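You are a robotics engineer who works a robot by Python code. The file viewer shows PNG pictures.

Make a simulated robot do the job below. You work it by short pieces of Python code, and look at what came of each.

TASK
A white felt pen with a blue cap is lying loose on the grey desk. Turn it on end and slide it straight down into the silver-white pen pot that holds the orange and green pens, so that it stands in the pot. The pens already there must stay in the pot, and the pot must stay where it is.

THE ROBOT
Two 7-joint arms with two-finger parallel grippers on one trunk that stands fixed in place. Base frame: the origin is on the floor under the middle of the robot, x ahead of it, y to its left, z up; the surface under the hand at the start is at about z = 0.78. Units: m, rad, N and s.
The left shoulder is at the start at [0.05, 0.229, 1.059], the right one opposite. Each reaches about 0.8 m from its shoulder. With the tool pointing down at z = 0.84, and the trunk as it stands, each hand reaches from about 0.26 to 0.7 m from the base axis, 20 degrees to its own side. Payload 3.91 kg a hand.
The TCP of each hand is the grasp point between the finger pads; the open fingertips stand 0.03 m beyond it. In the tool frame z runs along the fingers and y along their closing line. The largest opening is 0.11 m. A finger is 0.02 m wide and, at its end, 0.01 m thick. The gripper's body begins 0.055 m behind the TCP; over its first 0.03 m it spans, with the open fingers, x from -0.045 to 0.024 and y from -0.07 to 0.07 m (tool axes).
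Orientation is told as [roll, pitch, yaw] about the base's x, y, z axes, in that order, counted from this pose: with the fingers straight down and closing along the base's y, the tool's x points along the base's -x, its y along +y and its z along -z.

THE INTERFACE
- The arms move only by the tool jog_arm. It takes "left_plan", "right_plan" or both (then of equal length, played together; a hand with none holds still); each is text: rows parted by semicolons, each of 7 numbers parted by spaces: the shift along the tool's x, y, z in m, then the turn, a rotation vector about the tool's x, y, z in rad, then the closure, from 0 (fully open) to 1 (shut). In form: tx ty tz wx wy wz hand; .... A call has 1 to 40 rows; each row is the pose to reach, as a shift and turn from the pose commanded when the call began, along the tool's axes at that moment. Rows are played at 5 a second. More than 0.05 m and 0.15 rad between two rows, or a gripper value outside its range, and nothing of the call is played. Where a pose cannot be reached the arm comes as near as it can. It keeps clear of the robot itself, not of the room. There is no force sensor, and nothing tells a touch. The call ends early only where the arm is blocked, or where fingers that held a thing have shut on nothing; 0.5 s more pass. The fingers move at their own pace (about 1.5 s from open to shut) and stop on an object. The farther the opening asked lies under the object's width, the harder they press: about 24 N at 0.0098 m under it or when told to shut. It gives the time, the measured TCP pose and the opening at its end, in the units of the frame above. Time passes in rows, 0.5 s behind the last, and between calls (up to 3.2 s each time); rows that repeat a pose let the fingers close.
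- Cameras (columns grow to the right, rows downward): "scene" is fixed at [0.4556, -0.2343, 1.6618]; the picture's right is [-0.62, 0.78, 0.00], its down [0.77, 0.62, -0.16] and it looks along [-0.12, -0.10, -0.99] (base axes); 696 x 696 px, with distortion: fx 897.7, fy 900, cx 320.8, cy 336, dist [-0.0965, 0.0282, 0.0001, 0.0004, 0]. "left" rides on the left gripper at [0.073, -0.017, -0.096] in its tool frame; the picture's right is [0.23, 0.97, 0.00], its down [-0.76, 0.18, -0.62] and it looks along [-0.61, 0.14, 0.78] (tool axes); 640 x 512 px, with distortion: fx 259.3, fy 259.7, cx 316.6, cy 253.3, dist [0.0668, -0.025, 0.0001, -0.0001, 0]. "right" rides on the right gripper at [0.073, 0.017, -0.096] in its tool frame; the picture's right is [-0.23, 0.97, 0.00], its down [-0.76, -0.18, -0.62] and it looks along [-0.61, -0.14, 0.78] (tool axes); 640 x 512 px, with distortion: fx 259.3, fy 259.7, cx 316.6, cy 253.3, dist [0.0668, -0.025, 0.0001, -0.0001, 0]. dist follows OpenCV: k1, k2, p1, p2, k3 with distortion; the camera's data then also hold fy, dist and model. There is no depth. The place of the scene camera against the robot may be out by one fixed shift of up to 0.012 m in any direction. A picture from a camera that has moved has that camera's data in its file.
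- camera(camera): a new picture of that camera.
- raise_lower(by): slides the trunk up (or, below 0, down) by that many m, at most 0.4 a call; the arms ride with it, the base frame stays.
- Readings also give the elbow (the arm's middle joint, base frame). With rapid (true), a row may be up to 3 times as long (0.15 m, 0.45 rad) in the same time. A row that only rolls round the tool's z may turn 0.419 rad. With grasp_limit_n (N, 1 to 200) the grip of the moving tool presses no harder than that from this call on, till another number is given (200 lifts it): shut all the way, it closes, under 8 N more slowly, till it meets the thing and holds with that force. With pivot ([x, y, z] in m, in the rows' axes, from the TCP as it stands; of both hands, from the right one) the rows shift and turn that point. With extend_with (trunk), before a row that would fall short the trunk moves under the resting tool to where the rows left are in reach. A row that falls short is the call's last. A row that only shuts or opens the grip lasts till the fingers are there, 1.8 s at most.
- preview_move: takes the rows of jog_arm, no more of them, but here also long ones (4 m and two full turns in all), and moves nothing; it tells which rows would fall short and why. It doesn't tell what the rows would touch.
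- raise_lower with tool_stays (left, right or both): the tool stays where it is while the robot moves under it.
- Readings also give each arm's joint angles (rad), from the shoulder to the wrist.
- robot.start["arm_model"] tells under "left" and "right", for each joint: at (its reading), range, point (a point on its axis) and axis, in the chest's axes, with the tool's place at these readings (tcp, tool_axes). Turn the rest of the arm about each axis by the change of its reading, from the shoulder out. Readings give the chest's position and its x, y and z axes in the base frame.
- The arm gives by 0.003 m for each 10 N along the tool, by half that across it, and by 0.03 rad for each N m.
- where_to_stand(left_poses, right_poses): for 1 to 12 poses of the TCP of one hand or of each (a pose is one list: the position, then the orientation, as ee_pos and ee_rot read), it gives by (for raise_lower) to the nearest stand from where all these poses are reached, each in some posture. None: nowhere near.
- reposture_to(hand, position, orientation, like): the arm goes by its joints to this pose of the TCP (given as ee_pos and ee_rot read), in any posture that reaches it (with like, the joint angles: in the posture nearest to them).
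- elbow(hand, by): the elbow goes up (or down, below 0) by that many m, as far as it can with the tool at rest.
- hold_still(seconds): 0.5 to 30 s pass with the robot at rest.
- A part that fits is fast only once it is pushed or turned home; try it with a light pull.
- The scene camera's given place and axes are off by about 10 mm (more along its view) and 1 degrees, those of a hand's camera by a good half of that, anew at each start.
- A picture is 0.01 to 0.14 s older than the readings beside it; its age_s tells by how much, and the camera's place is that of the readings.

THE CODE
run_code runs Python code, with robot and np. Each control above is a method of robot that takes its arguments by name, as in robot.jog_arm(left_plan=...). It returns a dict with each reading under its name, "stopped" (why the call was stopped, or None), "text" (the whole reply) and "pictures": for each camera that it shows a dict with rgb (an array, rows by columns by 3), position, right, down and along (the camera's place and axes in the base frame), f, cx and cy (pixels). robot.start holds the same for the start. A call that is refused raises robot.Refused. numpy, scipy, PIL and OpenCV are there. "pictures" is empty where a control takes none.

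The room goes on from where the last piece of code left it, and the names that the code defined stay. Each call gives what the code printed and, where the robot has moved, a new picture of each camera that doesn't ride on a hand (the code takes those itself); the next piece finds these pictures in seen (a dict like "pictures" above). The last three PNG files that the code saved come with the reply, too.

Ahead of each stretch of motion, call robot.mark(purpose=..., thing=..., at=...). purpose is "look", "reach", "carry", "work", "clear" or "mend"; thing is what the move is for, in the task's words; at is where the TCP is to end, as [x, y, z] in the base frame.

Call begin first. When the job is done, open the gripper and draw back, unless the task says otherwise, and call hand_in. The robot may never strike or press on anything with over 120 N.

Request:
begin()

```text
The code runs in /workdir/runs/start0.
clock: 0.0
left_ee_pos: [0.3523, -0.0166, 1.1041]
left_ee_rot: [-0.003, 0.0, 0.0]
left_width: 0.11
left_joint angles: [1.936, 0.161, -1.216, 1.597, -1.169, 1.946, -1.562]
left_elbow: [0.3353, 0.2595, 1.1777]
right_ee_pos: [0.3131, -0.411, 1.0203]
right_ee_rot: [-0.001, -0.001, -0.001]
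right_width: 0.1102
right_joint angles: [-0.009, 1.641, 0.49, 2.04, -1.274, 1.962, -2.595]
right_elbow: [0.0666, -0.541, 1.0914]
trunk travel left (down, up): [-0.279, 0.224]
chest position: [0.0005, -0.0002, 1.0594]
chest axes: [[1.0, 0.0, 0.0], [0.0, 1.0, 0.0], [0.0, 0.0, 1.0]]
at 0 s; pictures: scene
```

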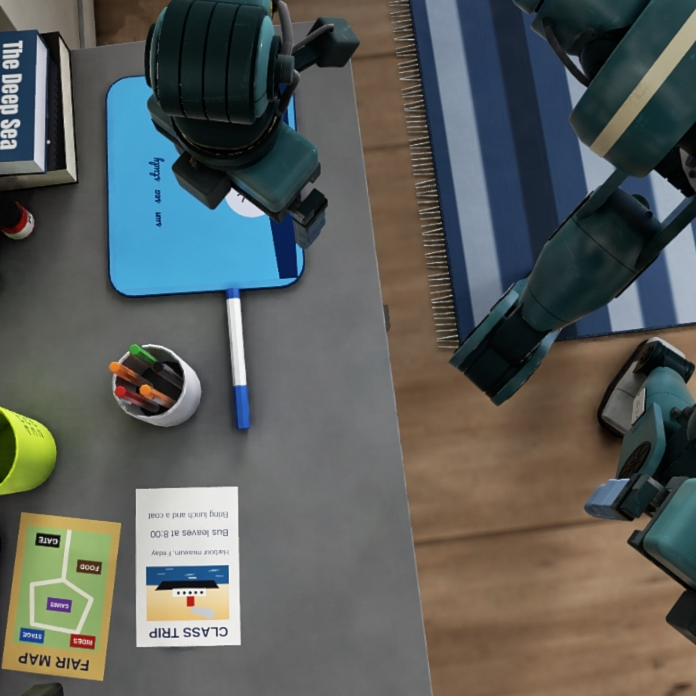

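```python
import cv2, json
from PIL import Image
print(robot.start.keys())
for k,v in robot.start.items():
    if k not in('pictures',): print(k, v)
P={}
for c in ['scene','left','right']:
    r=robot.camera(camera=c)
    p=r['pictures'][c]; P[c]=p
    print(c,{k:v for k,v in p.items() if k!='rgb'})
Image.fromarray(P['left']['rgb']).save('l.png');Image.fromarray(P['right']['rgb']).save('r.png')
Image.fromarray(P['scene']['rgb'][260:460,90:290]).resize((1000,1000),Image.BICUBIC).save('s.png')
```

```text
dict_keys(['stopped', 'text', 'clock', 'left_ee_pos', 'left_ee_rot', 'left_width', 'left_joint angles', 'left_elbow', 'right_ee_pos', 'right_ee_rot', 'right_width', 'right_joint angles', 'right_elbow', 'trunk travel left (down, up)', 'chest position', 'chest axes', 'pictures', 'arm_model'])
stopped None
text clock: 0.0
left_ee_pos: [0.3523, -0.0166, 1.1041]
left_ee_rot: [-0.003, 0.0, 0.0]
left_width: 0.11
left_joint angles: [1.936, 0.161, -1.216, 1.597, -1.169, 1.946, -1.562]
left_elbow: [0.3353, 0.2595, 1.1777]
right_ee_pos: [0.3131, -0.411, 1.0203]
right_ee_rot: [-0.001, -0.001, -0.001]
right_width: 0.1102
right_joint angles: [-0.009, 1.641, 0.49, 2.04, -1.274, 1.962, -2.595]
right_elbow: [0.0666, -0.541, 1.0914]
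trunk travel left (down, up): [-0.279, 0.224]
chest position: [0.0005, -0.0002, 1.0594]
chest axes: [[1.0, 0.0, 0.0], [0.0, 1.0, 0.0], [0.0, 0.0, 1.0]]
clock 0.0
left_ee_pos [0.3523, -0.0166, 1.1041]
left_ee_rot [-0.003, 0.0, 0.0]
left_width 0.11
left_joint angles [1.936, 0.161, -1.216, 1.597, -1.169, 1.946, -1.562]
left_elbow [0.3353, 0.2595, 1.1777]
right_ee_pos [0.3131, -0.411, 1.0203]
right_ee_rot [-0.001, -0.001, -0.001]
right_width 0.1102
right_joint angles [-0.009, 1.641, 0.49, 2.04, -1.274, 1.962, -2.595]
right_elbow [0.0666, -0.541, 1.0914]
trunk travel left (down, up) [-0.279, 0.224]
chest position [0.0005, -0.0002, 1.0594]
chest axes [[1.0, 0.0, 0.0], [0.0, 1.0, 0.0], [0.0, 0.0, 1.0]]
arm_model {'left': {'at': [1.93609, 0.16074, -1.21684, 1.59698, -1.16902, 1.94622, -1.56277], 'range': [[-1.15192, 2.96706], [-0.40143, 2.56563], [-2.56563, 2.56563], [0.03491, 2.51327], [-2.86234, 2.86234], [-2.00713, 2.00713], [-3.00197, 3.00197]], 'point': [[0.05, 0.1646, 0.0], [0.05, 0.229, 0.0], [0.1357, 0.2439, 0.0328], [0.3361, 0.2601, 0.1169], [0.3538, 0.1736, 0.1595], [0.3523, -0.0161, 0.2346], [0.3522, -0.0162, 0.1796]], 'axis': [[0.0, -1.0, 0.0], [-0.3573, 0.0, 0.934], [-0.9219, -0.1601, -0.3527], [0.387, -0.3422, -0.8562], [0.0077, 0.9298, -0.3681], [1.0, -0.0088, -0.0012], [0.0013, 0.0016, 1.0]], 'slides': [False, False, False, False, False, False, False], 'tcp': [0.352, -0.0164, 0.0446], 'tool_axes': [[-1.0, 0.0008, 0.0013], [0.0007, 1.0, -0.0016], [-0.0013, -0.0016, -1.0]]}, 'right': {'at': [-0.0096, 1.64113, 0.49131, 2.03977, -1.27357, 1.96175, -2.59513], 'range': [[-1.15192, 2.96706], [-0.40143, 2.56563], [-2.56563, 2.56563], [0.03491, 2.51327], [-2.86234, 2.86234], [-2.00713, 2.00713], [-3.00197, 3.00197]], 'point': [[0.05, -0.1646, 0.0], [0.05, -0.229, 0.0], [0.0501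, -0.3218, 0.0065], [0.0679, -0.5376, 0.031], [0.1518, -0.509, 0.073], [0.313, -0.411, 0.1506], [0.313, -0.411, 0.0956]], 'axis': [[0.0, -1.0, 0.0], [-1.0, 0.0, 0.0095], [0.0007, -0.9975, 0.0702], [-0.4633, 0.0619, 0.884], [0.7902, 0.4803, 0.3805], [-0.5192, 0.8547, -0.0006], [-0.0002, -0.0008, -1.0]], 'slides': [False, False, False, False, False, False, False], 'tcp': [0.313, -0.4111, -0.0394], 'tool_axes': [[-1.0, 0.0006, 0.0002], [0.0006, 1.0, -0.0008], [-0.0002, -0.0008, -1.0]]}}
scene {'position': array([ 0.4556, -0.2343,  1.6618]), 'right': array([-0.6238,  0.7815,  0.    ]), 'down': array([ 0.7718,  0.616 , -0.1577]), 'along': array([-0.1233, -0.0984, -0.9875]), 'f': 897.7, 'cx': 320.8, 'cy': 336.0, 'fy': 900.0, 'dist': array([-0.0965,  0.0282,  0.0001,  0.0004,  0.    ]), 'model': 'radial', 'age_s': 0.024}
left {'position': array([ 0.2799, -0.0329,  1.1994]), 'right': array([-0.2245,  0.9745, -0.0032]), 'down': array([0.763 , 0.1778, 0.6215]), 'along': array([ 0.6062,  0.1371, -0.7834]), 'f': 259.3, 'cx': 316.6, 'cy': 253.3, 'fy': 259.7, 'dist': array([ 0.0668, -0.025 ,  0.0001, -0.0001,  0.    ]), 'model': 'radial', 'age_s': 0.049}
right {'position': array([ 0.2395, -0.3943,  1.1164]), 'right': array([ 0.2265,  0.974 , -0.0022]), 'down': array([ 0.7614, -0.1756,  0.624 ]), 'along': array([ 0.6075, -0.143 , -0.7814]), 'f': 259.3, 'cx': 316.6, 'cy': 253.3, 'fy': 259.7, 'dist': array([ 0.0668, -0.025 ,  0.0001, -0.0001,  0.    ]), 'model': 'radial', 'age_s': 0.029}
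at 0 s; pictures: l.png, r.png, s.png
```

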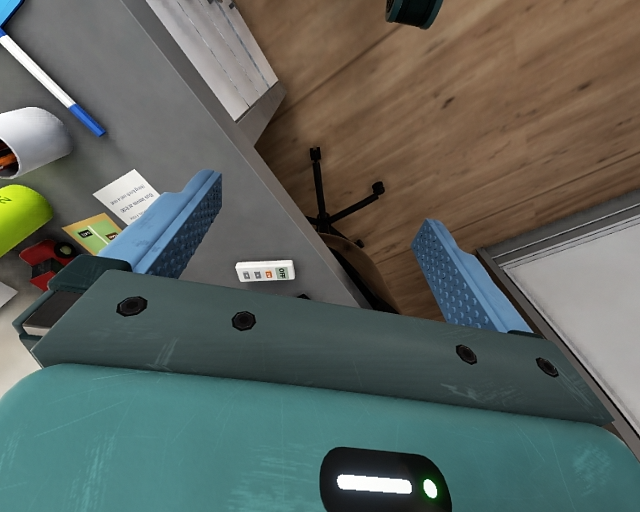

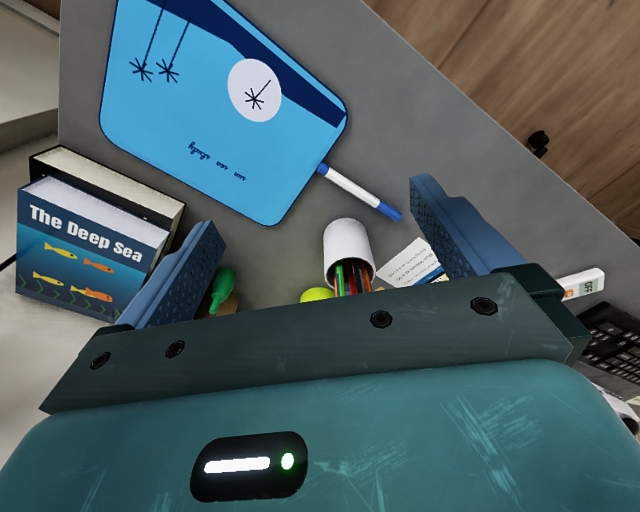

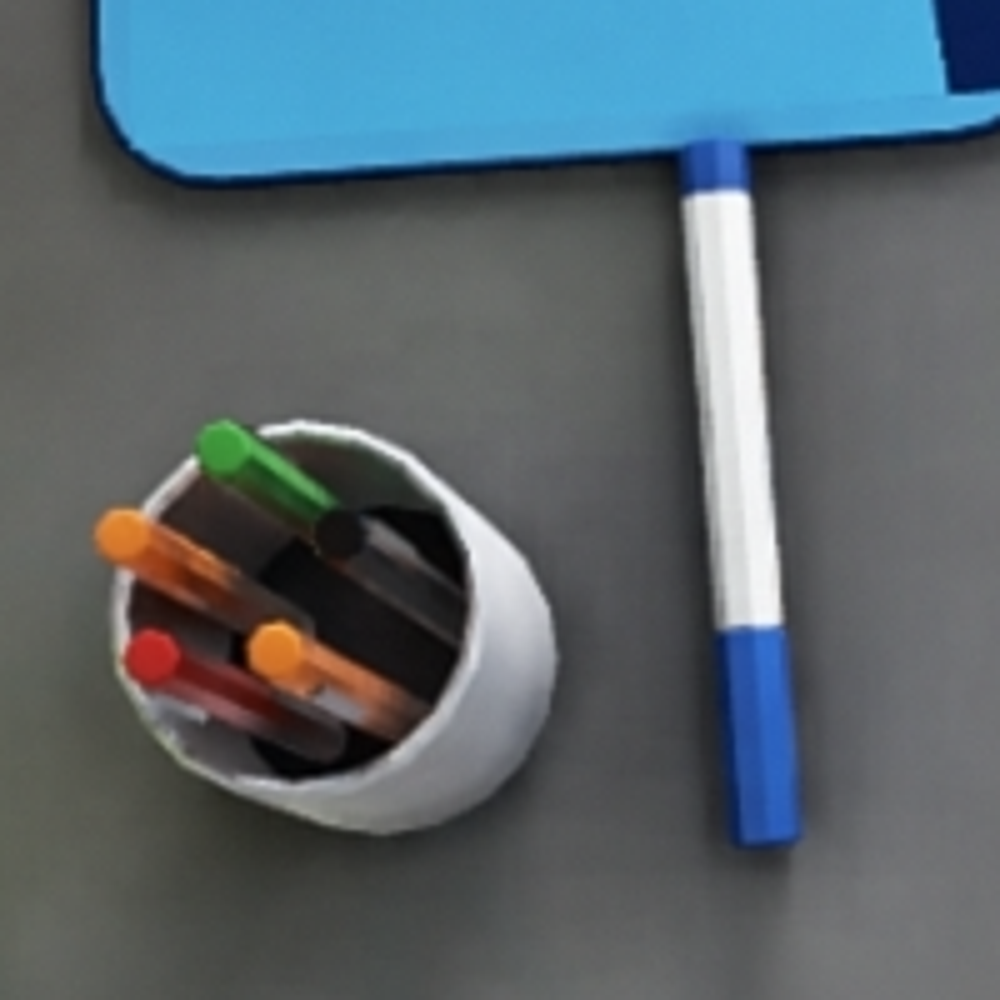

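```python
from scipy.spatial.transform import Rotation as Rot
def K(p): return np.array([[p['f'],0,p['cx']],[0,p['fy'],p['cy']],[0,0,1.]])
def Rc(p): 
    M=np.stack([p['right'],p['down'],p['along']],1); u,s,vt=np.linalg.svd(M); return u@vt
def ray(p,uv):
    n=cv2.undistortPoints(np.array([[uv]],float),K(p),np.array(p['dist']))[0,0]
    d=Rc(p)@np.array([n[0],n[1],1]); return np.array(p['position']),d/np.linalg.norm(d)
def onz(p,uv,z):
    o,d=ray(p,uv); return o+d*(z-o[2])/d[2]
def proj(p,X):
    X=np.atleast_2d(np.array(X,float)); Xc=(X-p['position'])@Rc(p)
    return cv2.projectPoints(Xc,np.zeros(3),np.zeros(3),K(p),np.array(p['dist']))[0][:,0]
def tri(obs):
    A=np.zeros((3,3));b=np.zeros(3)
    for p,uv in obs:
        o,d=ray(p,uv);M=np.eye(3)-np.outer(d,d);A+=M;b+=M@o
    X=np.linalg.solve(A,b)
    return X,[np.round(proj(p,X)[0]-uv,1) for p,uv in obs]
def crop(p,x0,y0,x1,y1,s,name):
    im=Image.fromarray(p['rgb'][y0:y1,x0:x1]).resize(((x1-x0)*s,(y1-y0)*s),Image.BICUBIC); im.save(name)
crop(P['right'],290,140,430,310,6,'r.png')
crop(P['left'],0,10,140,190,6,'l.png')
np.set_printoptions(precision=4,suppress=True)
S=P['scene']
for n,uv in dict(tail=(232.6,288.5),cap=(243,428.5)).items(): print(n,onz(S,uv,0.787))
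print(tri([(S,(243,428.5)),(P['right'],(400,217)),(P['left'],(103,134))]))
print(tri([(S,(233.3,298)),(P['right'],(327.5,171.5)),(P['left'],(3,38))]))
```

```text
tail [ 0.3639 -0.42    0.787 ]
cap [ 0.4646 -0.3239  0.787 ]
(array([ 0.4629, -0.3218,  0.7753]), [array([3.8, 0.7]), array([-2.1, -0.7]), array([-0.7,  2.2])])
(array([ 0.3685, -0.4128,  0.7772]), [array([2.9, 0.5]), array([-1.9, -1.5]), array([-0. ,  3.4])])
at 0 s; pictures: r.png, l.png
```

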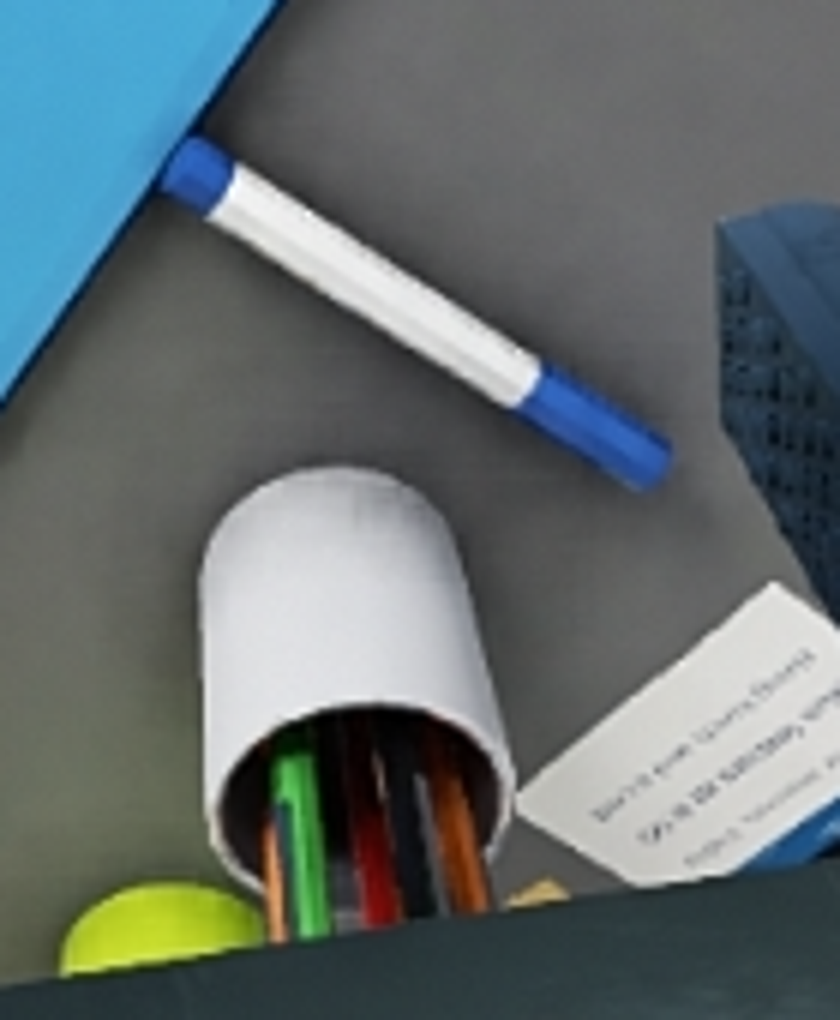

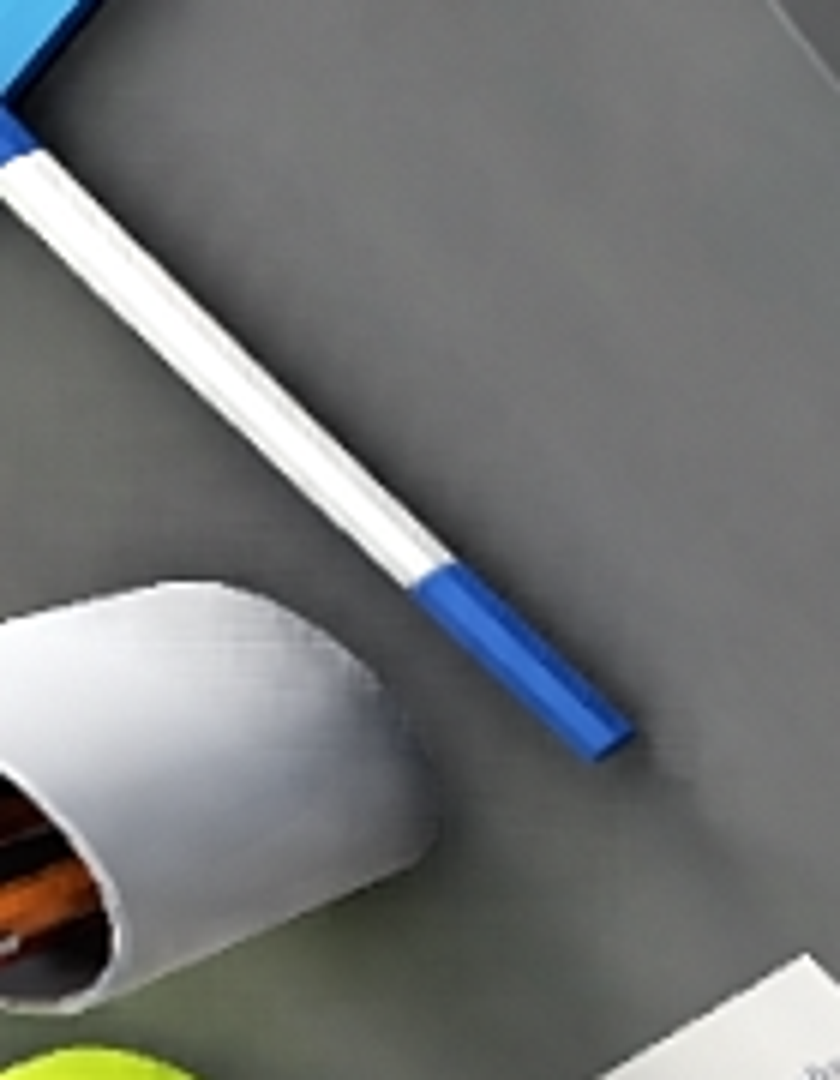

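```python
R0=np.diag([-1.,1,-1])
def Rtool(rpy): return Rot.from_euler('xyz',rpy).as_matrix()@R0
def rpy_of(R): return Rot.from_matrix(R@R0.T).as_euler('xyz')
st=robot.start
Rr=Rtool(st['right_ee_rot']); pr=np.array(st['right_ee_pos'])
p=P['right']
print(Rr.T@(p['position']-pr), Rr.T@Rc(p))
def on_tool_y(p,uv,y,R,t):
    o,d=ray(p,uv);o=R.T@(o-t);d=R.T@d;return o+d*(y-o[1])/d[1]
for uv,y in [((409.5,176.5),.055),((410,211),.055),((212,221),-.055),((225,245),-.055),((478,274),.055),((448,278),.055),((145,327),-.055),((194,318),-.055)]:
    print(uv,on_tool_y(p,uv,y,Rr,pr))
crop(P['right'],0,0,340,340,3,'r.png')
crop(P['right'],300,100,640,360,3,'r2.png')
crop(P['scene'],0,0,340,340,3,'s.png')
```

```text
[ 0.0735  0.0165 -0.0962] [[-0.2255 -0.7622 -0.6068]
 [ 0.9742 -0.1755 -0.1416]
 [ 0.0015 -0.6231  0.7821]]
(409.5, 176.5) [0.0033 0.055  0.0497]
(410, 211) [-0.0191  0.055   0.0488]
(212, 221) [ 0.014  -0.055   0.0245]
(225, 245) [-0.0019 -0.055   0.0239]
(478, 274) [ 0.003   0.055  -0.0317]
(448, 278) [-0.0192  0.055  -0.0113]
(145, 327) [ 0.0147 -0.055  -0.0429]
(194, 318) [-0.0037 -0.055  -0.0257]
at 0 s; pictures: r.png, r2.png, s.png
```

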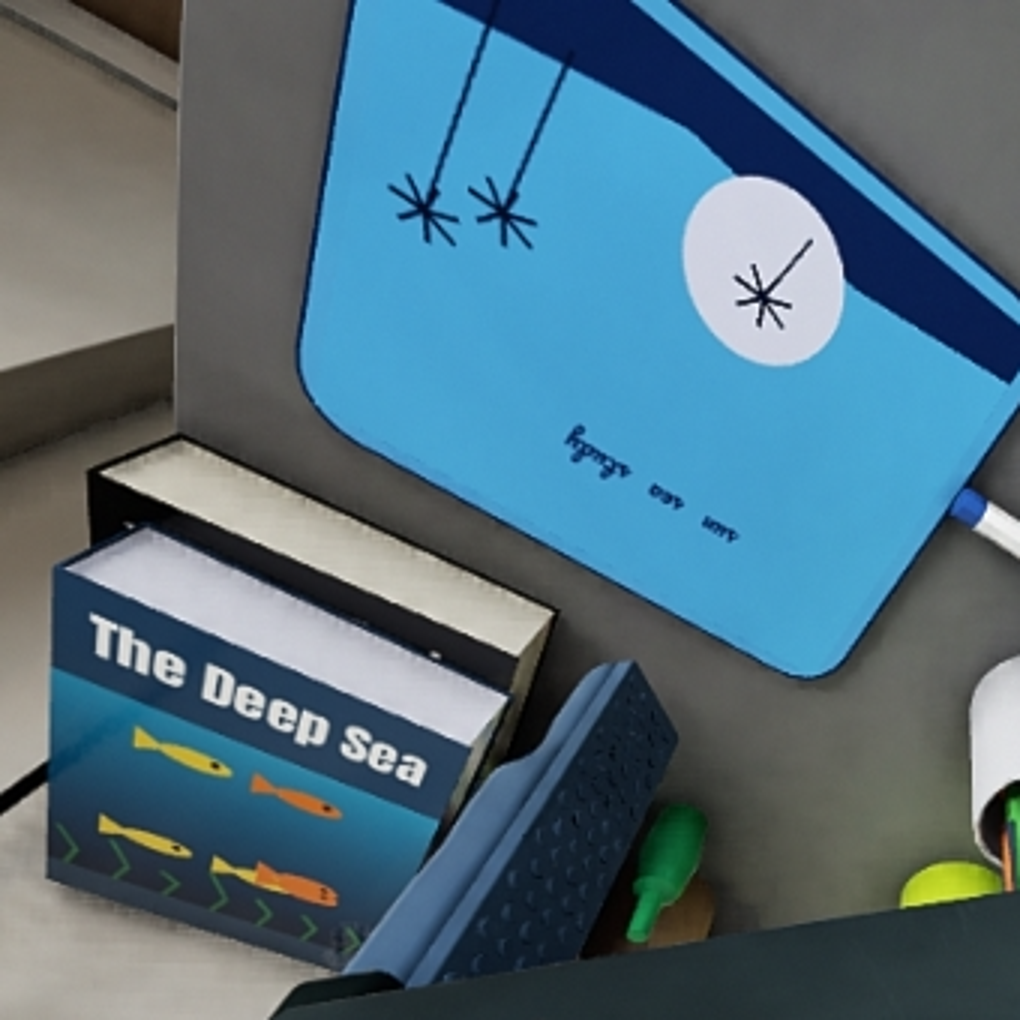

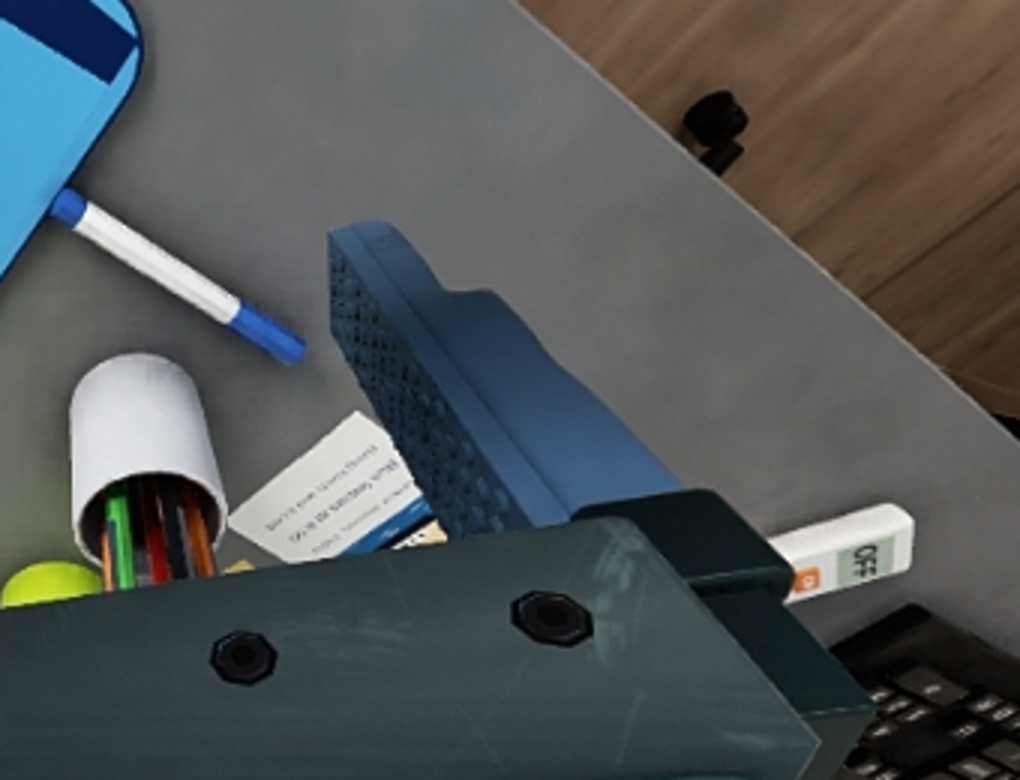

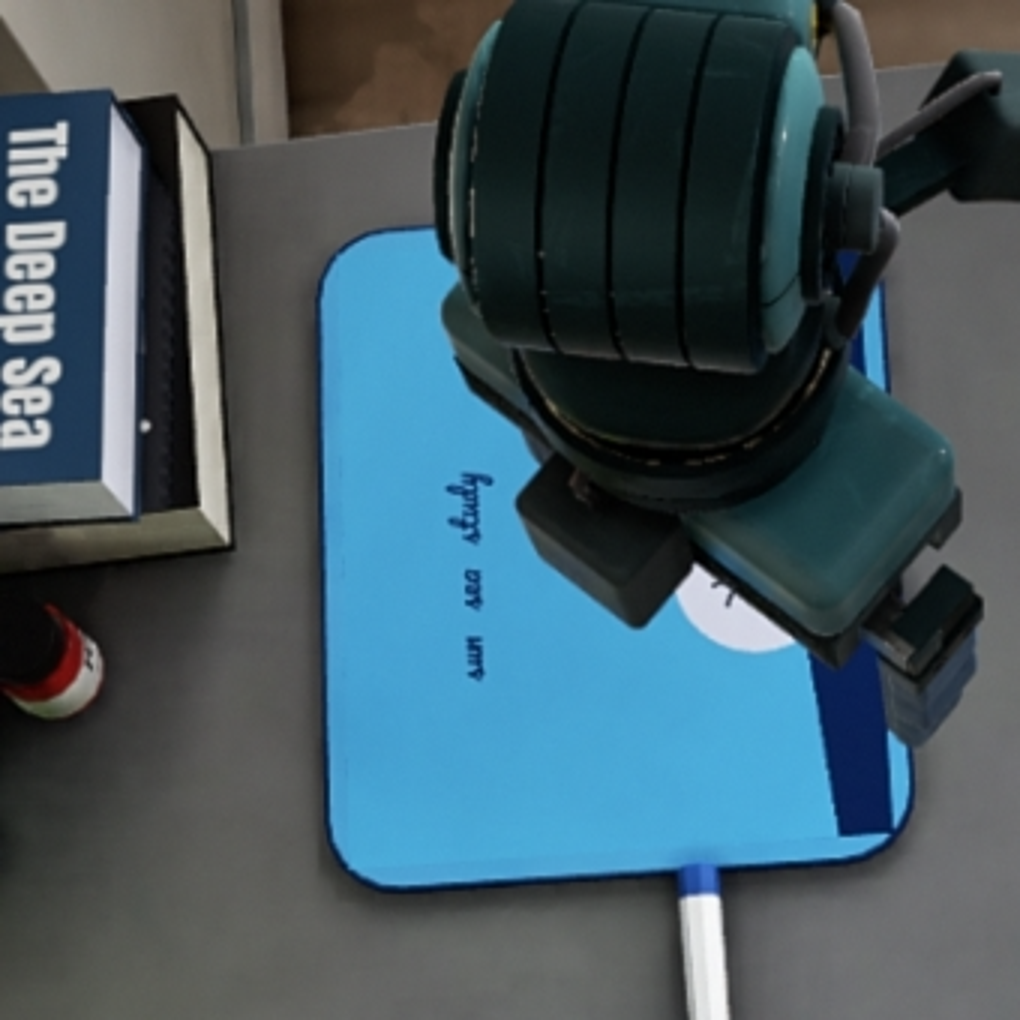

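```python
crop(P['left'],0,100,320,320,4,'l.png')
crop(P['scene'],0,396,300,696,4,'s.png')
```

```text
at 0 s; pictures: l.png, s.png
```

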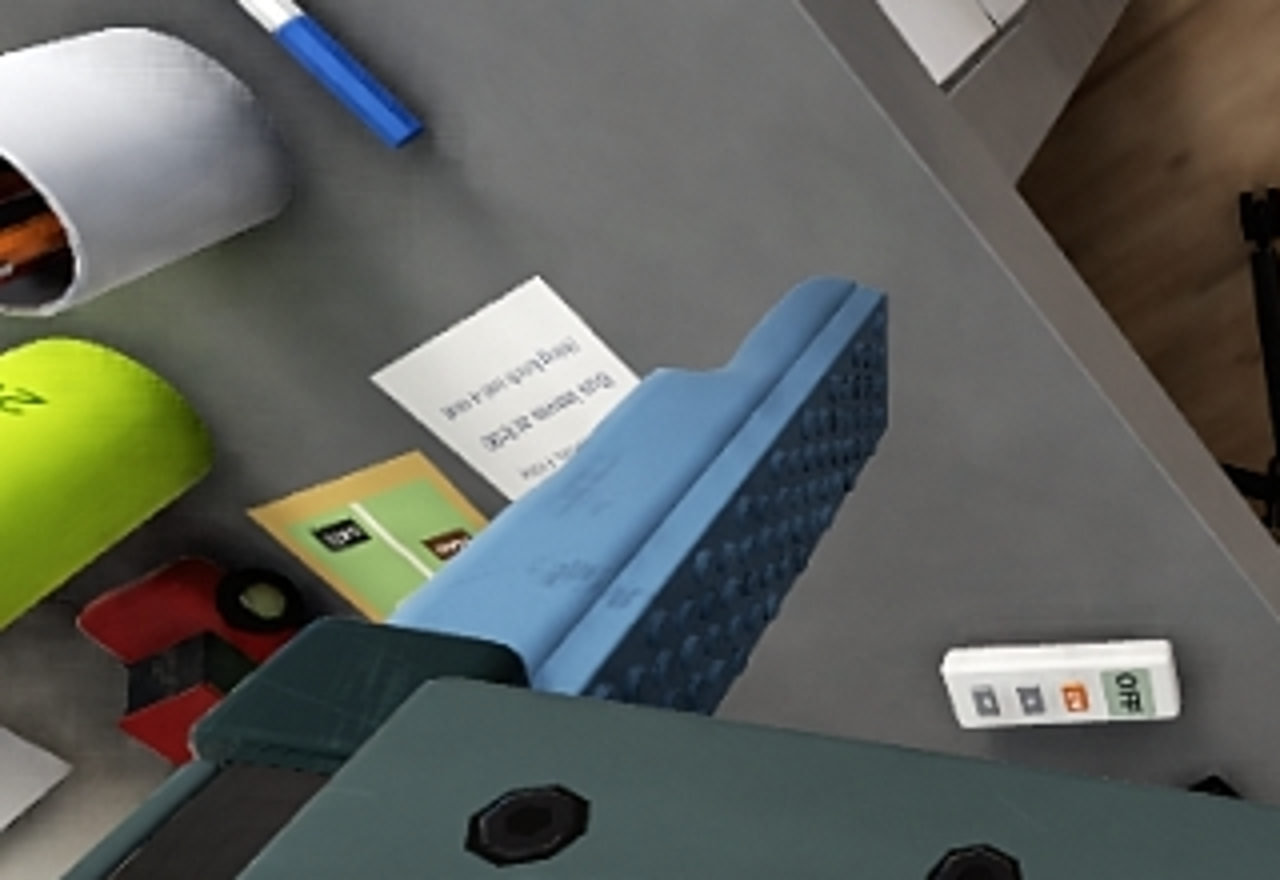

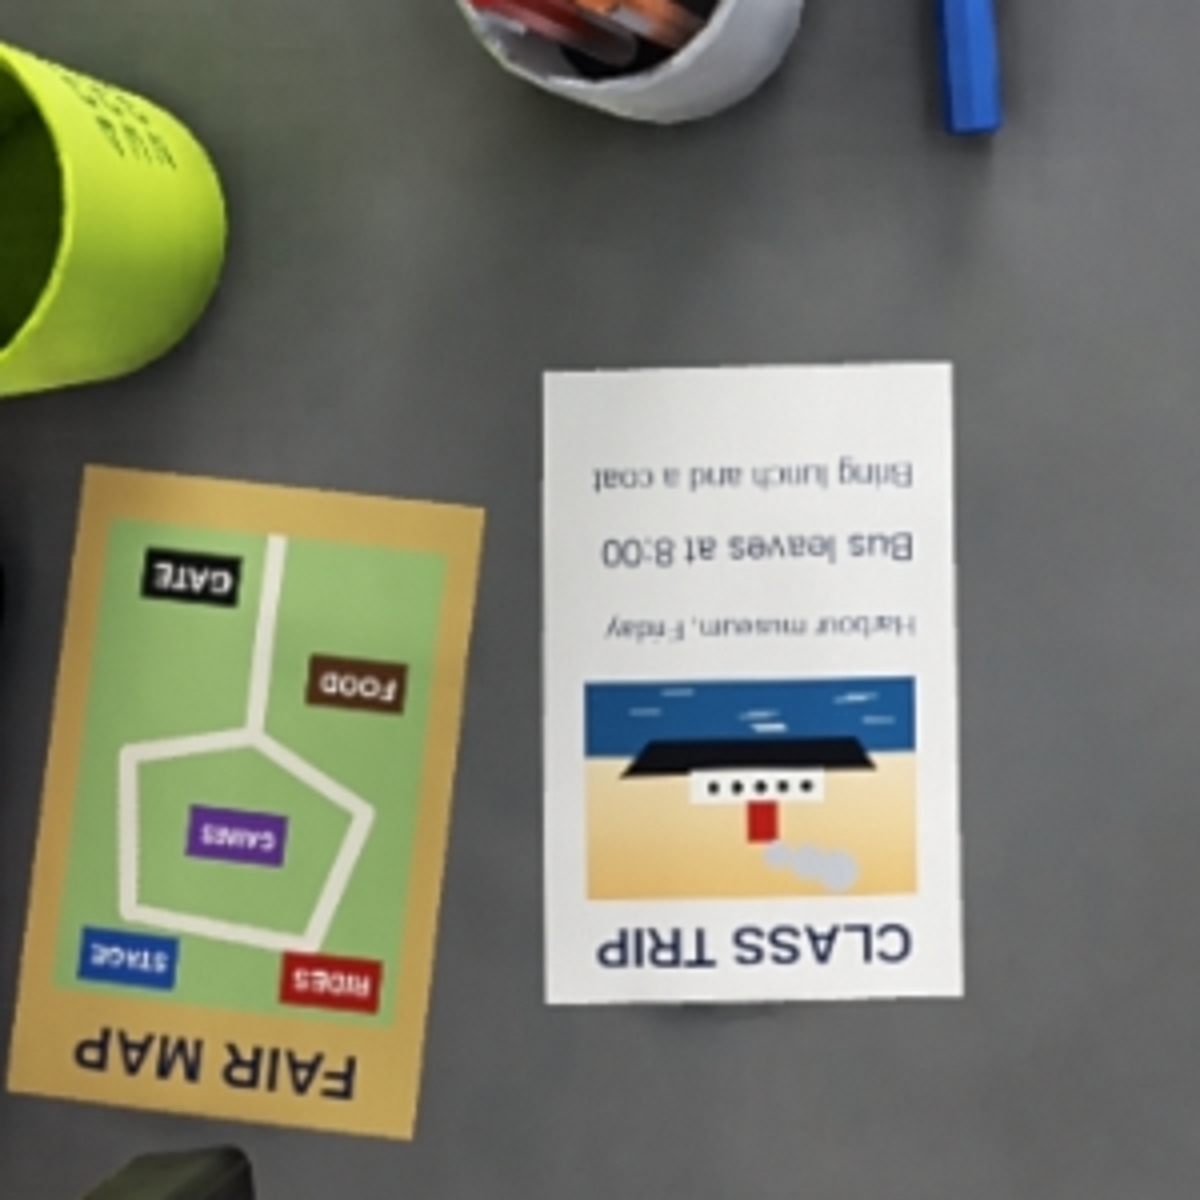

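```python
from scipy.optimize import least_squares
views={'s0':dict(cam='scene',p=P['scene']),
 'r0':dict(cam='right',p=P['right'],R=Rr,t=pr),
 'l0':dict(cam='left',p=P['left'],R=Rtool(st['left_ee_rot']),t=np.array(st['left_ee_pos']))}
obs={'s0':dict(paperA=(237.75,486.5),paperB=(136,489.25),mapA=(121.25,523),mapB=(21.25,512),gate=(48,540.25),pad1=(279.7,278.3),pad2=(297.3,277.3),sea=(474/3,589/3),sun=(476/3,658/3),bk1=(101/3,482/3),bk2=(109/3,30),bk3=(78,183),dot=(146/3,427/3),ptail=(90+716/5,260+193/5),pcap=(90+750/5,260+629/5)),
'r0':dict(paperA=(290+773/6,140+581/6),paperB=(290+517/6,140+803/6),mapA=(290+548/6,140+879/6),pad1=(300+110/3,100+85/3),pad2=(300+137/3,100+41/3),sea=(222,497/3),sun=(240,529/3),bk1=(470/3,249),bk2=(18,189),bk3=(560/3,610/3),dot=(436/3,656/3),ptail=(290+222/6,140+190/6),pcap=(290+529/6,140+386/6),off=(300+866/3,100+562/3),org=(300+807/3,100+581/3)),
'l0':dict(paperA=(537/4,100+275/4),paperB=(370/4,100+378/4),mapA=(417/4,100+451/4),mapB=(247/4,228),gate=(85,100+537/4),off=(282,100+693/4),org=(1074/4,100+697/4),ptail=(20/6,10+162/6),pcap=(434/6,10+576/6))}
# fingertip obs: (view, uv, sx, y)
fing=[('r0',(300+329/3,177),1,.055),('r0',(300+331/3,100+332/3),-1,.055),('r0',(635/3,661/3),1,-.055),('r0',(226,246),-1,-.055),
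('l0',(887/4,100+293/4),1,-.055),('l0',(887/4,100+425/4),-1,-.055),('l0',(427,219),1,.055),('l0',(411,245),-1,.055)]
ondesk={'paperA','paperB','mapA','mapB','gate','paperC','paperD','mapC','mapD','food'}; onpad={'pad1','pad2','sea','sun','star','star1','star2'}
cams=['scene','right','left']
def corr(p,c):
    q=dict(p);R=Rc(p);q['position']=np.array(p['position'])+R@c[:3];R=R@Rot.from_rotvec(c[3:]).as_matrix()
    q['right'],q['down'],q['along']=R.T;return q
def bundle():
    names=sorted({n for v in obs for n in obs[v] if sum(n in obs[w] for w in obs)>1})
    X0=[tri([(views[v]['p'],obs[v][n]) for v in obs if n in obs[v]])[0] for n in names]
    x0=np.r_[np.zeros(18),0.775,0.009,0.03,np.ravel(X0)]
    def f(x):
        C={c:x[6*i:6*i+6] for i,c in enumerate(cams)};zd,w,zt=x[18:21];X=dict(zip(names,x[21:].reshape(-1,3)));r=[]
        Q={v:corr(views[v]['p'],C[views[v]['cam']]) for v in views}
        for v in obs:
            ns=[n for n in obs[v] if n in X]
            r+=list(((proj(Q[v],[X[n] for n in ns])-(np.array([obs[v][n] for n in ns])-.5))/0.5).ravel())
        for v,uv,sx,y in fing:
            r+=list((proj(Q[v],views[v]['t']+views[v]['R']@[sx*w,y,zt])[0]-(np.array(uv)-.5))/1.2)
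        r+=list(C['scene']/[.01,.01,.015,.015,.015,.015])
        for c in cams[1:]: r+=list(C[c]/[.005,.005,.006,.008,.008,.008])
        for n in names:
            if n in ondesk:r.append((X[n][2]-zd-.0003)/.0004)
            if n in onpad:r.append((X[n][2]-zd-.003)/.001)
            if n in('ptail','pcap'):r.append((X[n][2]-zd-.007)/.001)
        r+=[(w-.0095)/.001,(zt-.03)/.001,(zd-.78)/.01]
        return np.array(r)
    s=least_squares(f,x0,loss='soft_l1',x_scale=0.01);x=s.x
    cov=np.linalg.inv(s.jac.T@s.jac);sd=np.sqrt(np.diag(cov))
    C={c:x[6*i:6*i+6] for i,c in enumerate(cams)};X=dict(zip(names,x[21:].reshape(-1,3)))
    print('cost',s.cost,'n',len(s.fun),'max',abs(s.fun).max());print(C);print('zd,w,zt',x[18:21],sd[18:21])
    for i,n in enumerate(names):print(n,X[n],sd[21+3*i:24+3*i])
    return C,X,x[18]
C,X,zd=bundle()
```

```text
cost 11.37914530423869 n 126 max 3.5103376453706687
{'scene': array([ 0.0045,  0.0012, -0.0019,  0.0004,  0.0022,  0.0004]), 'right': array([ 0.0052,  0.0015, -0.0009, -0.0023, -0.0015,  0.0015]), 'left': array([-0.0047,  0.0025,  0.002 ,  0.    ,  0.0014, -0.0078])}
zd,w,zt [0.7807 0.0094 0.0301] [0.0027 0.0003 0.001 ]
bk1 [ 0.3904 -0.6273  0.8603] [0.0017 0.0025 0.0027]
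bk2 [ 0.2896 -0.7148  0.8619] [0.0016 0.0033 0.0028]
bk3 [ 0.3737 -0.6138  0.7786] [0.0017 0.0026 0.0034]
dot [ 0.3643 -0.6455  0.8243] [0.0016 0.0027 0.003 ]
gate [ 0.6648 -0.3997  0.7811] [0.0033 0.0021 0.0028]
mapA [ 0.6066 -0.3544  0.781 ] [0.003  0.0017 0.0027]
mapB [ 0.661  -0.4378  0.781 ] [0.0033 0.0022 0.0028]
off [ 0.659  -0.0256  0.8021] [0.0043 0.0018 0.0036]
org [ 0.6673 -0.0524  0.8034] [0.0042 0.0017 0.0035]
pad1 [ 0.3228 -0.3856  0.784 ] [0.0013 0.0011 0.0028]
pad2 [ 0.3107 -0.3727  0.7835] [0.0013 0.0011 0.0028]
paperA [ 0.5081 -0.2883  0.7809] [0.0023 0.0013 0.0027]
paperB [ 0.5726 -0.3638  0.7811] [0.0027 0.0016 0.0027]
pcap [ 0.4312 -0.3473  0.7882] [0.0018 0.0013 0.0027]
ptail [ 0.3684 -0.4076  0.7881] [0.0016 0.0013 0.0028]
sea [ 0.3334 -0.5373  0.7836] [0.0014 0.0019 0.0028]
sun [ 0.3515 -0.5209  0.7836] [0.0015 0.0018 0.0028]
at 0 s; pictures: none, as the robot has not moved
```

```python
Q={v:corr(views[v]['p'],C[views[v]['cam']]) for v in views}
def cs(c): return np.array([90+c[0]/5-.5,260+c[1]/5-.5])
def cr(c): return np.array([290+c[0]/6-.5,140+c[1]/6-.5])
def cl(c): return np.array([c[0]/6-.5,10+c[1]/6-.5])
rim=[('s0',cs(c)) for c in [(300,427),(400,457),(455,512),(476,580),(467,660),(420,735),(350,780),(280,787),(185,757),(122,660),(120,590),(165,490)]]+\
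    [('r0',cr(c)) for c in [(370,700),(290,722),(235,770),(212,830),(235,872),(450,713),(500,760),(512,800),(495,850)]]+\
    [('l0',cl(c)) for c in [(5,770),(60,820),(105,890),(120,945),(100,990),(60,1006),(10,998)]]
def f(x): return [np.linalg.norm(onz(Q[v],uv,x[2])[:2]-x[:2])-x[3] for v,uv in rim]
s=least_squares(f,[.48,-.41,.87,.03]);print(s.x,np.round(s.fun,4)); pot=s.x
tops=dict(green=(225,448),black=(338,533),or1=(121,535),red=(153,658),or2=(275,650))
for z in (0.92,0.93,0.94):
    T={k:onz(Q['s0'],cs(c),z) for k,c in tops.items()};print(z,{k:np.round(v[:2]-pot[:2],4) for k,v in T.items()},np.mean(list(T.values()),0))
tail=onz(Q['s0'],cs((713,142)),zd+.009);cap=onz(Q['s0'],cs((766,846)),zd+.007);print(tail,cap,np.linalg.norm(cap-tail),np.degrees(np.arctan2(*(cap-tail)[1::-1])))
print('dia',np.linalg.norm(onz(Q['s0'],cs((716,630)),zd+.007)-onz(Q['s0'],cs((785,626)),zd+.007)))
for n,uv in dict(greencup=(56,452),greenrim=(18,448),red=(34,222)).items():print(n,onz(Q['s0'],uv,zd))
```

```text
[ 0.4809 -0.4017  0.8697  0.0323] [ 0.0006  0.0002  0.0004 -0.0003 -0.0007 -0.0009 -0.0005 -0.0008  0.0004
  0.0005  0.0002  0.0005  0.0001 -0.001  -0.0016  0.0005  0.0001  0.0009
  0.0002  0.0004  0.0002 -0.0002  0.0005  0.0002  0.0006  0.0006  0.0004
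 -0.0014]
0.92 {'green': array([-0.0147, -0.0165]), 'black': array([-0.0157,  0.0077]), 'or1': array([ 0.0074, -0.0207]), 'red': array([ 0.0198, -0.0031]), 'or2': array([0.0059, 0.0121])} [ 0.4814 -0.4058  0.92  ]
0.93 {'green': array([-0.0149, -0.014 ]), 'black': array([-0.0159,  0.0099]), 'or1': array([ 0.007 , -0.0181]), 'red': array([ 0.0191, -0.0007]), 'or2': array([0.0055, 0.0142])} [ 0.4811 -0.4035  0.93  ]
0.94 {'green': array([-0.0151, -0.0114]), 'black': array([-0.016 ,  0.0121]), 'or1': array([ 0.0065, -0.0155]), 'red': array([0.0185, 0.0016]), 'or2': array([0.005 , 0.0164])} [ 0.4807 -0.4011  0.94  ]
[ 0.3606 -0.4147  0.7897] [ 0.4618 -0.3184  0.7877] 0.13975080603025283 43.58596747038994
dia 0.01356280675797101
greencup [ 0.5951 -0.4485  0.7807]
greenrim [ 0.6162 -0.4807  0.7807]
red [ 0.4335 -0.6208  0.7807]
at 0 s; pictures: none, as the robot has not moved
```

```python
from scipy.spatial.transform import Slerp
cmd=dict(p=np.array([0.3131,-0.411,1.0202]),R=R0.copy(),g=0.0)
def rows(path,base=None):
    b=base or cmd;out=[]
    for p_,R_,g in path:
        t=b['R'].T@(p_-b['p']);w=Rot.from_matrix(b['R'].T@R_).as_rotvec()
        out.append(' '.join('%.5f'%v for v in [*t,*w,g]))
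    return '; '.join(out)
def steps(path):
    pp=[(cmd['p'],cmd['R'],0)]+path
    return max(np.linalg.norm(a[0]-b[0]) for a,b in zip(pp,pp[1:])),max(Rot.from_matrix(a[1].T@b[1]).magnitude() for a,b in zip(pp,pp[1:]))
def go(path,**kw):
    r=robot.jog_arm(right_plan=rows(path),**kw)
    cmd.update(p=path[-1][0].copy(),R=path[-1][1].copy(),g=path[-1][2])
    print(r['text']);print('stopped',r['stopped'],'err',np.array(r['right_ee_pos'])-cmd['p'],Rot.from_matrix(Rtool(r['right_ee_rot'])@cmd['R'].T).as_rotvec())
    return r
def ease(n,a=0.25):
    t=np.linspace(0,1,2001);v=np.minimum(1,np.minimum(t,1-t)/a);s=np.cumsum(v);s=(s-s[0])/(s[-1]-s[0])
    return np.interp(np.arange(1,n+1)/n,t,s)
def bez(pts,s):
    pts=[np.array(q,float) for q in pts]
    while len(pts)>1: pts=[a*(1-s)+b*s for a,b in zip(pts,pts[1:])]
    return pts[0]
def slerp(A,B,s): return A@Rot.from_rotvec(Rot.from_matrix(A.T@B).as_rotvec()*s).as_matrix()
Z=np.array([0,0,1.]);th=np.radians(30)
def grasp_pose(cap,a,zd,s0=0.006,h0=0.0015):
    zt=-np.cos(th)*Z-np.sin(th)*a; xt=np.cos(th)*a-np.sin(th)*Z
    R=np.stack([xt,np.cross(zt,xt),zt],1)
    corner=np.array([cap[0],cap[1],zd+h0])-a*s0
    return corner-R@[0.0095,0,0.03],R
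a=cap-tail;a[2]=0;a/=np.linalg.norm(a)
pg,Rg=grasp_pose(cap,a,zd);ppre=pg-Rg[:,2]*0.05
Rv=Rot.from_rotvec(np.cross(a,Z)*np.pi/2).as_matrix()@Rg
tail_t=Rg.T@(np.r_[tail[:2],zd+.007]-pg)
pv=np.array([pot[0],pot[1],0.955])-Rv@tail_t; pf=pv-[0,0,0.135]
print(pg,rpy_of(Rg),pv,rpy_of(Rv),tail_t)
def handpts(op):
    pts=[[x,y,z] for x in(-.045,-.02,0,.024) for y in np.linspace(-.075,.075,9) for z in(-.055,-.085,-.12)]
    pts+=[[x,s*(op/2+t),z] for x in(-.01,.01) for s in(-1,1) for z,t in((.03,.01),(0,.018),(-.03,.022))]
    pts+=[[.073+x,.017+y,-.105+z] for x in(-.03,.03) for y in(-.03,.03) for z in(-.03,.03)]
    return np.array(pts)
def clear(p_,R_,g,extra=None):
    H=handpts(.11*(1-g))
    if extra is not None:H=extra
    W=p_+H@R_.T;dr=np.maximum(0,np.linalg.norm(W[:,:2]-pot[:2],axis=1)-.034);dz=np.maximum(0,W[:,2]-.94)
    return np.hypot(dr,dz).min(),W[:,2].min()-zd
path=[(bez([cmd['p'],[0.40,-0.31,1.0],ppre-Rg[:,2]*0.08,ppre],s),slerp(cmd['R'],Rg,min(1,s/0.95)),0.66*min(1,s*1.3)) for s in ease(23,.2)]
print(steps(path));print(np.array([clear(*q) for q in path]).T,clear(pg,Rg,.66))
print(robot.preview_move(right_plan=rows(path+[(pg,Rg,.66),(pg+[0,0,.08],Rg,1),(pv+[-.03,.06,0],Rv,1),(pv,Rv,1),(pf,Rv,1)]))['text'])
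```

```text
[ 0.4624 -0.3179  0.813 ] [ 0.     -0.5236 -2.3809] [ 0.4626 -0.4191  1.0955] [ 0.      1.0472 -2.3809] [-0.1091 -0.      0.0921]
(np.float64(0.02039662059170366), 0.13776022598317775)
[[0.1404 0.1344 0.1248 0.1121 0.0978 0.0848 0.0742 0.066  0.0603 0.0571
  0.0551 0.0538 0.0527 0.0516 0.0502 0.0484 0.0459 0.0423 0.038  0.0296
  0.0265 0.0246 0.024 ]
 [0.2088 0.2069 0.2035 0.1985 0.1918 0.1843 0.1765 0.1683 0.1598 0.1511
  0.142  0.1328 0.1234 0.1137 0.1039 0.094  0.0837 0.0733 0.0634 0.0555
  0.0494 0.0458 0.0446]] (np.float64(0.0), np.float64(0.0012499999999999734))
right hand would fall short: row 18, 19, 20, 21, 22, 23, 24 (row 18: joint 1, 2 at its end (1 is at the shoulder); short by 0.007 m and 0.07 rad; another posture of the arm reaches the last pose; with extend_with the robot looks for a place from which the rows are in reach)
at 0 s; pictures: scene
```

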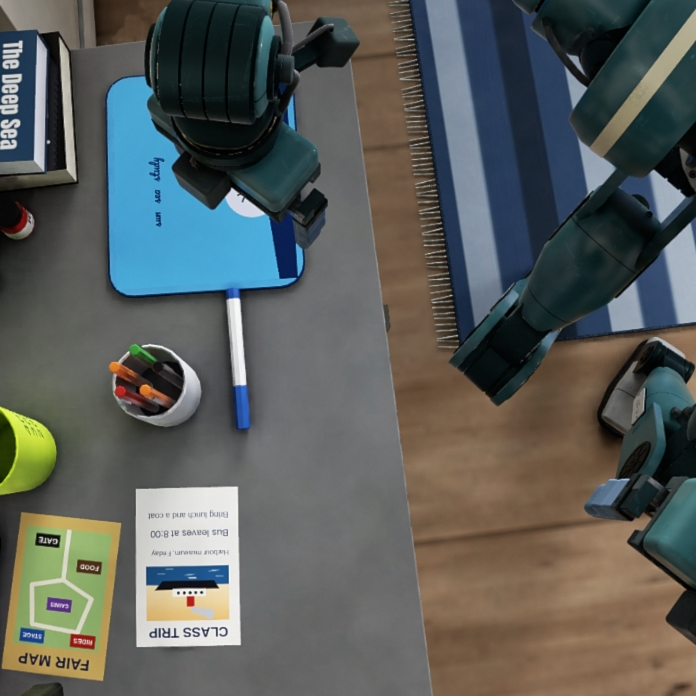

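```python
M=st['arm_model']['right'];q0=np.array(M['at']);rng=np.array(M['range']);chest=np.array(st['chest position'])
def fk(q,dz=0):
    R=np.eye(3);t=np.zeros(3);pts=[]
    for i in range(7):
        ax=np.array(M['axis'][i]);ax/=np.linalg.norm(ax);pt=np.array(M['point'][i]);Ri=Rot.from_rotvec(ax*(q[i]-q0[i])).as_matrix()
        pts.append(R@pt+t+chest+[0,0,dz]);t=R@(pt-Ri@pt)+t;R=R@Ri
    return R@M['tcp']+t+chest+[0,0,dz],R@np.array(M['tool_axes']).T,np.array(pts)
def ik(p_,R_,qi,dz=0,w=1e-3):
    def f(q):
        a_,b_,_=fk(q,dz);return np.r_[a_-p_,.3*Rot.from_matrix(b_@R_.T).as_rotvec(),w*(q-qi)]
    s=least_squares(f,np.clip(qi,rng[:,0]+.031,rng[:,1]-.031),bounds=(rng[:,0]+.03,rng[:,1]-.03),max_nfev=60)
    return s.x,np.linalg.norm(s.fun[:6])
rs=np.random.RandomState(0)
for dz in (0,0.1):
  print('dz',dz)
  for k in range(14):
    q,e=ik(pg,Rg,rs.uniform(rng[:,0],rng[:,1]),dz)
    if e<1e-3:print(np.round(q,2),fk(q,dz)[2][3])
q=q0
for pp in path+[(pg,Rg,0)]:
    q,e=ik(pp[0],pp[1],q);print(np.round(q,2),round(e,4),fk(q)[2][3])
print(robot.where_to_stand(right_poses=[[*map(float,p_),*map(float,rpy_of(R_))] for p_,R_ in((ppre,Rg),(pg,Rg),(pv,Rv),(pf,Rv))])['text'])
```

```text
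dz 0
[ 1.73  0.68 -2.1   1.42 -1.42  1.7  -0.08] [ 0.3011 -0.4103  1.0896]
[ 1.38  0.75 -1.54  1.42 -1.74  1.98 -0.08] [ 0.2877 -0.4248  1.0146]
dz 0.1
[ 0.73 -0.37  0.67  1.27  1.94  1.86 -1.34] [ 0.2585 -0.1282  0.9519]
[ 1.57  0.57 -2.21  1.27 -1.42  1.48 -0.1 ] [ 0.3198 -0.3835  1.1464]
[ 0.73 -0.37  0.67  1.27  1.94  1.86 -1.34] [ 0.2585 -0.1283  0.9519]
[ 0.73 -0.37  0.67  1.27  1.94  1.86 -1.34] [ 0.2585 -0.1282  0.9519]
[ 0.73 -0.37  0.67  1.27 -1.2  -1.86  1.8 ] [ 0.2586 -0.1283  0.952 ]
[ 0.73 -0.37  0.67  1.27 -1.2  -1.86  1.8 ] [ 0.2586 -0.1283  0.952 ]
[ 1.68 -0.37  2.47  1.27 -2.66 -1.    2.11] [ 0.3438 -0.1282  1.177 ]
[ 0.66 -0.26  0.47  1.27  2.14  1.98 -1.28] [ 0.2496 -0.1573  0.932 ]
[-0.02  1.65  0.49  2.04 -1.27  1.95 -2.58] 0.0 [ 0.0687 -0.5374  1.0939]
[-0.04  1.69  0.48  2.05 -1.26  1.9  -2.52] 0.0 [ 0.07   -0.5358  1.1056]
[-0.08  1.76  0.48  2.05 -1.25  1.83 -2.44] 0.0 [ 0.0737 -0.5321  1.1245]
[-0.15  1.85  0.49  2.06 -1.23  1.75 -2.31] 0.0 [ 0.0818 -0.525   1.1491]
[-0.23  1.95  0.5   2.05 -1.22  1.65 -2.16] 0.0 [ 0.0959 -0.5134  1.1762]
[-0.31  2.06  0.52  2.04 -1.21  1.58 -2.  ] 0.0 [ 0.1139 -0.499   1.1998]
[-0.39  2.15  0.53  2.01 -1.2   1.52 -1.84] 0.0 [ 0.1338 -0.4826  1.2186]
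[-0.46  2.25  0.54  1.98 -1.19  1.47 -1.68] 0.0 [ 0.1545 -0.4649  1.233 ]
[-0.52  2.33  0.55  1.93 -1.17  1.44 -1.54] 0.0 [ 0.1752 -0.4466  1.243 ]
[-0.58  2.41  0.55  1.88 -1.15  1.41 -1.4 ] 0.0 [ 0.1953 -0.4281  1.2492]
[-0.64  2.49  0.55  1.82 -1.13  1.4  -1.27] 0.0 [ 0.2143 -0.4099  1.2518]
[-0.71  2.53  0.58  1.76 -1.13  1.42 -1.13] 0.0 [ 0.2328 -0.398   1.246 ]
[-0.81  2.53  0.66  1.7  -1.16  1.48 -0.98] 0.0 [ 0.2508 -0.396   1.2285]
[-0.91  2.53  0.75  1.64 -1.21  1.55 -0.84] 0.0 [ 0.2667 -0.3956  1.208 ]
[-1.01  2.53  0.83  1.57 -1.25  1.62 -0.7 ] 0.0 [ 0.2801 -0.3941  1.1883]
[-1.1   2.54  0.91  1.51 -1.28  1.68 -0.57] 0.0 [ 0.291  -0.3929  1.1684]
[-1.12  2.54  0.9   1.49 -1.27  1.68 -0.45] 0.0077 [ 0.2935 -0.3929  1.1628]
[-1.12  2.54  0.87  1.49 -1.25  1.65 -0.33] 0.0164 [ 0.2935 -0.3933  1.1621]
[-1.12  2.54  0.83  1.48 -1.22  1.63 -0.22] 0.0229 [ 0.2935 -0.3937  1.1615]
[-1.12  2.54  0.8   1.48 -1.19  1.62 -0.13] 0.0266 [ 0.2934 -0.394   1.161 ]
[-1.12  2.54  0.78  1.48 -1.19  1.6  -0.12] 0.0269 [ 0.2934 -0.3942  1.1607]
[-1.12  2.54  0.77  1.49 -1.19  1.58 -0.12] 0.0267 [ 0.2934 -0.3944  1.1605]
[-1.12  2.54  0.77  1.49 -1.19  1.58 -0.12] 0.0267 [ 0.2934 -0.3944  1.1605]
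[-1.12  2.54  0.63  1.55 -1.18  1.43 -0.12] 0.0263 [ 0.2931 -0.3961  1.1584]
by: 0.0
at 0 s; pictures: scene
```

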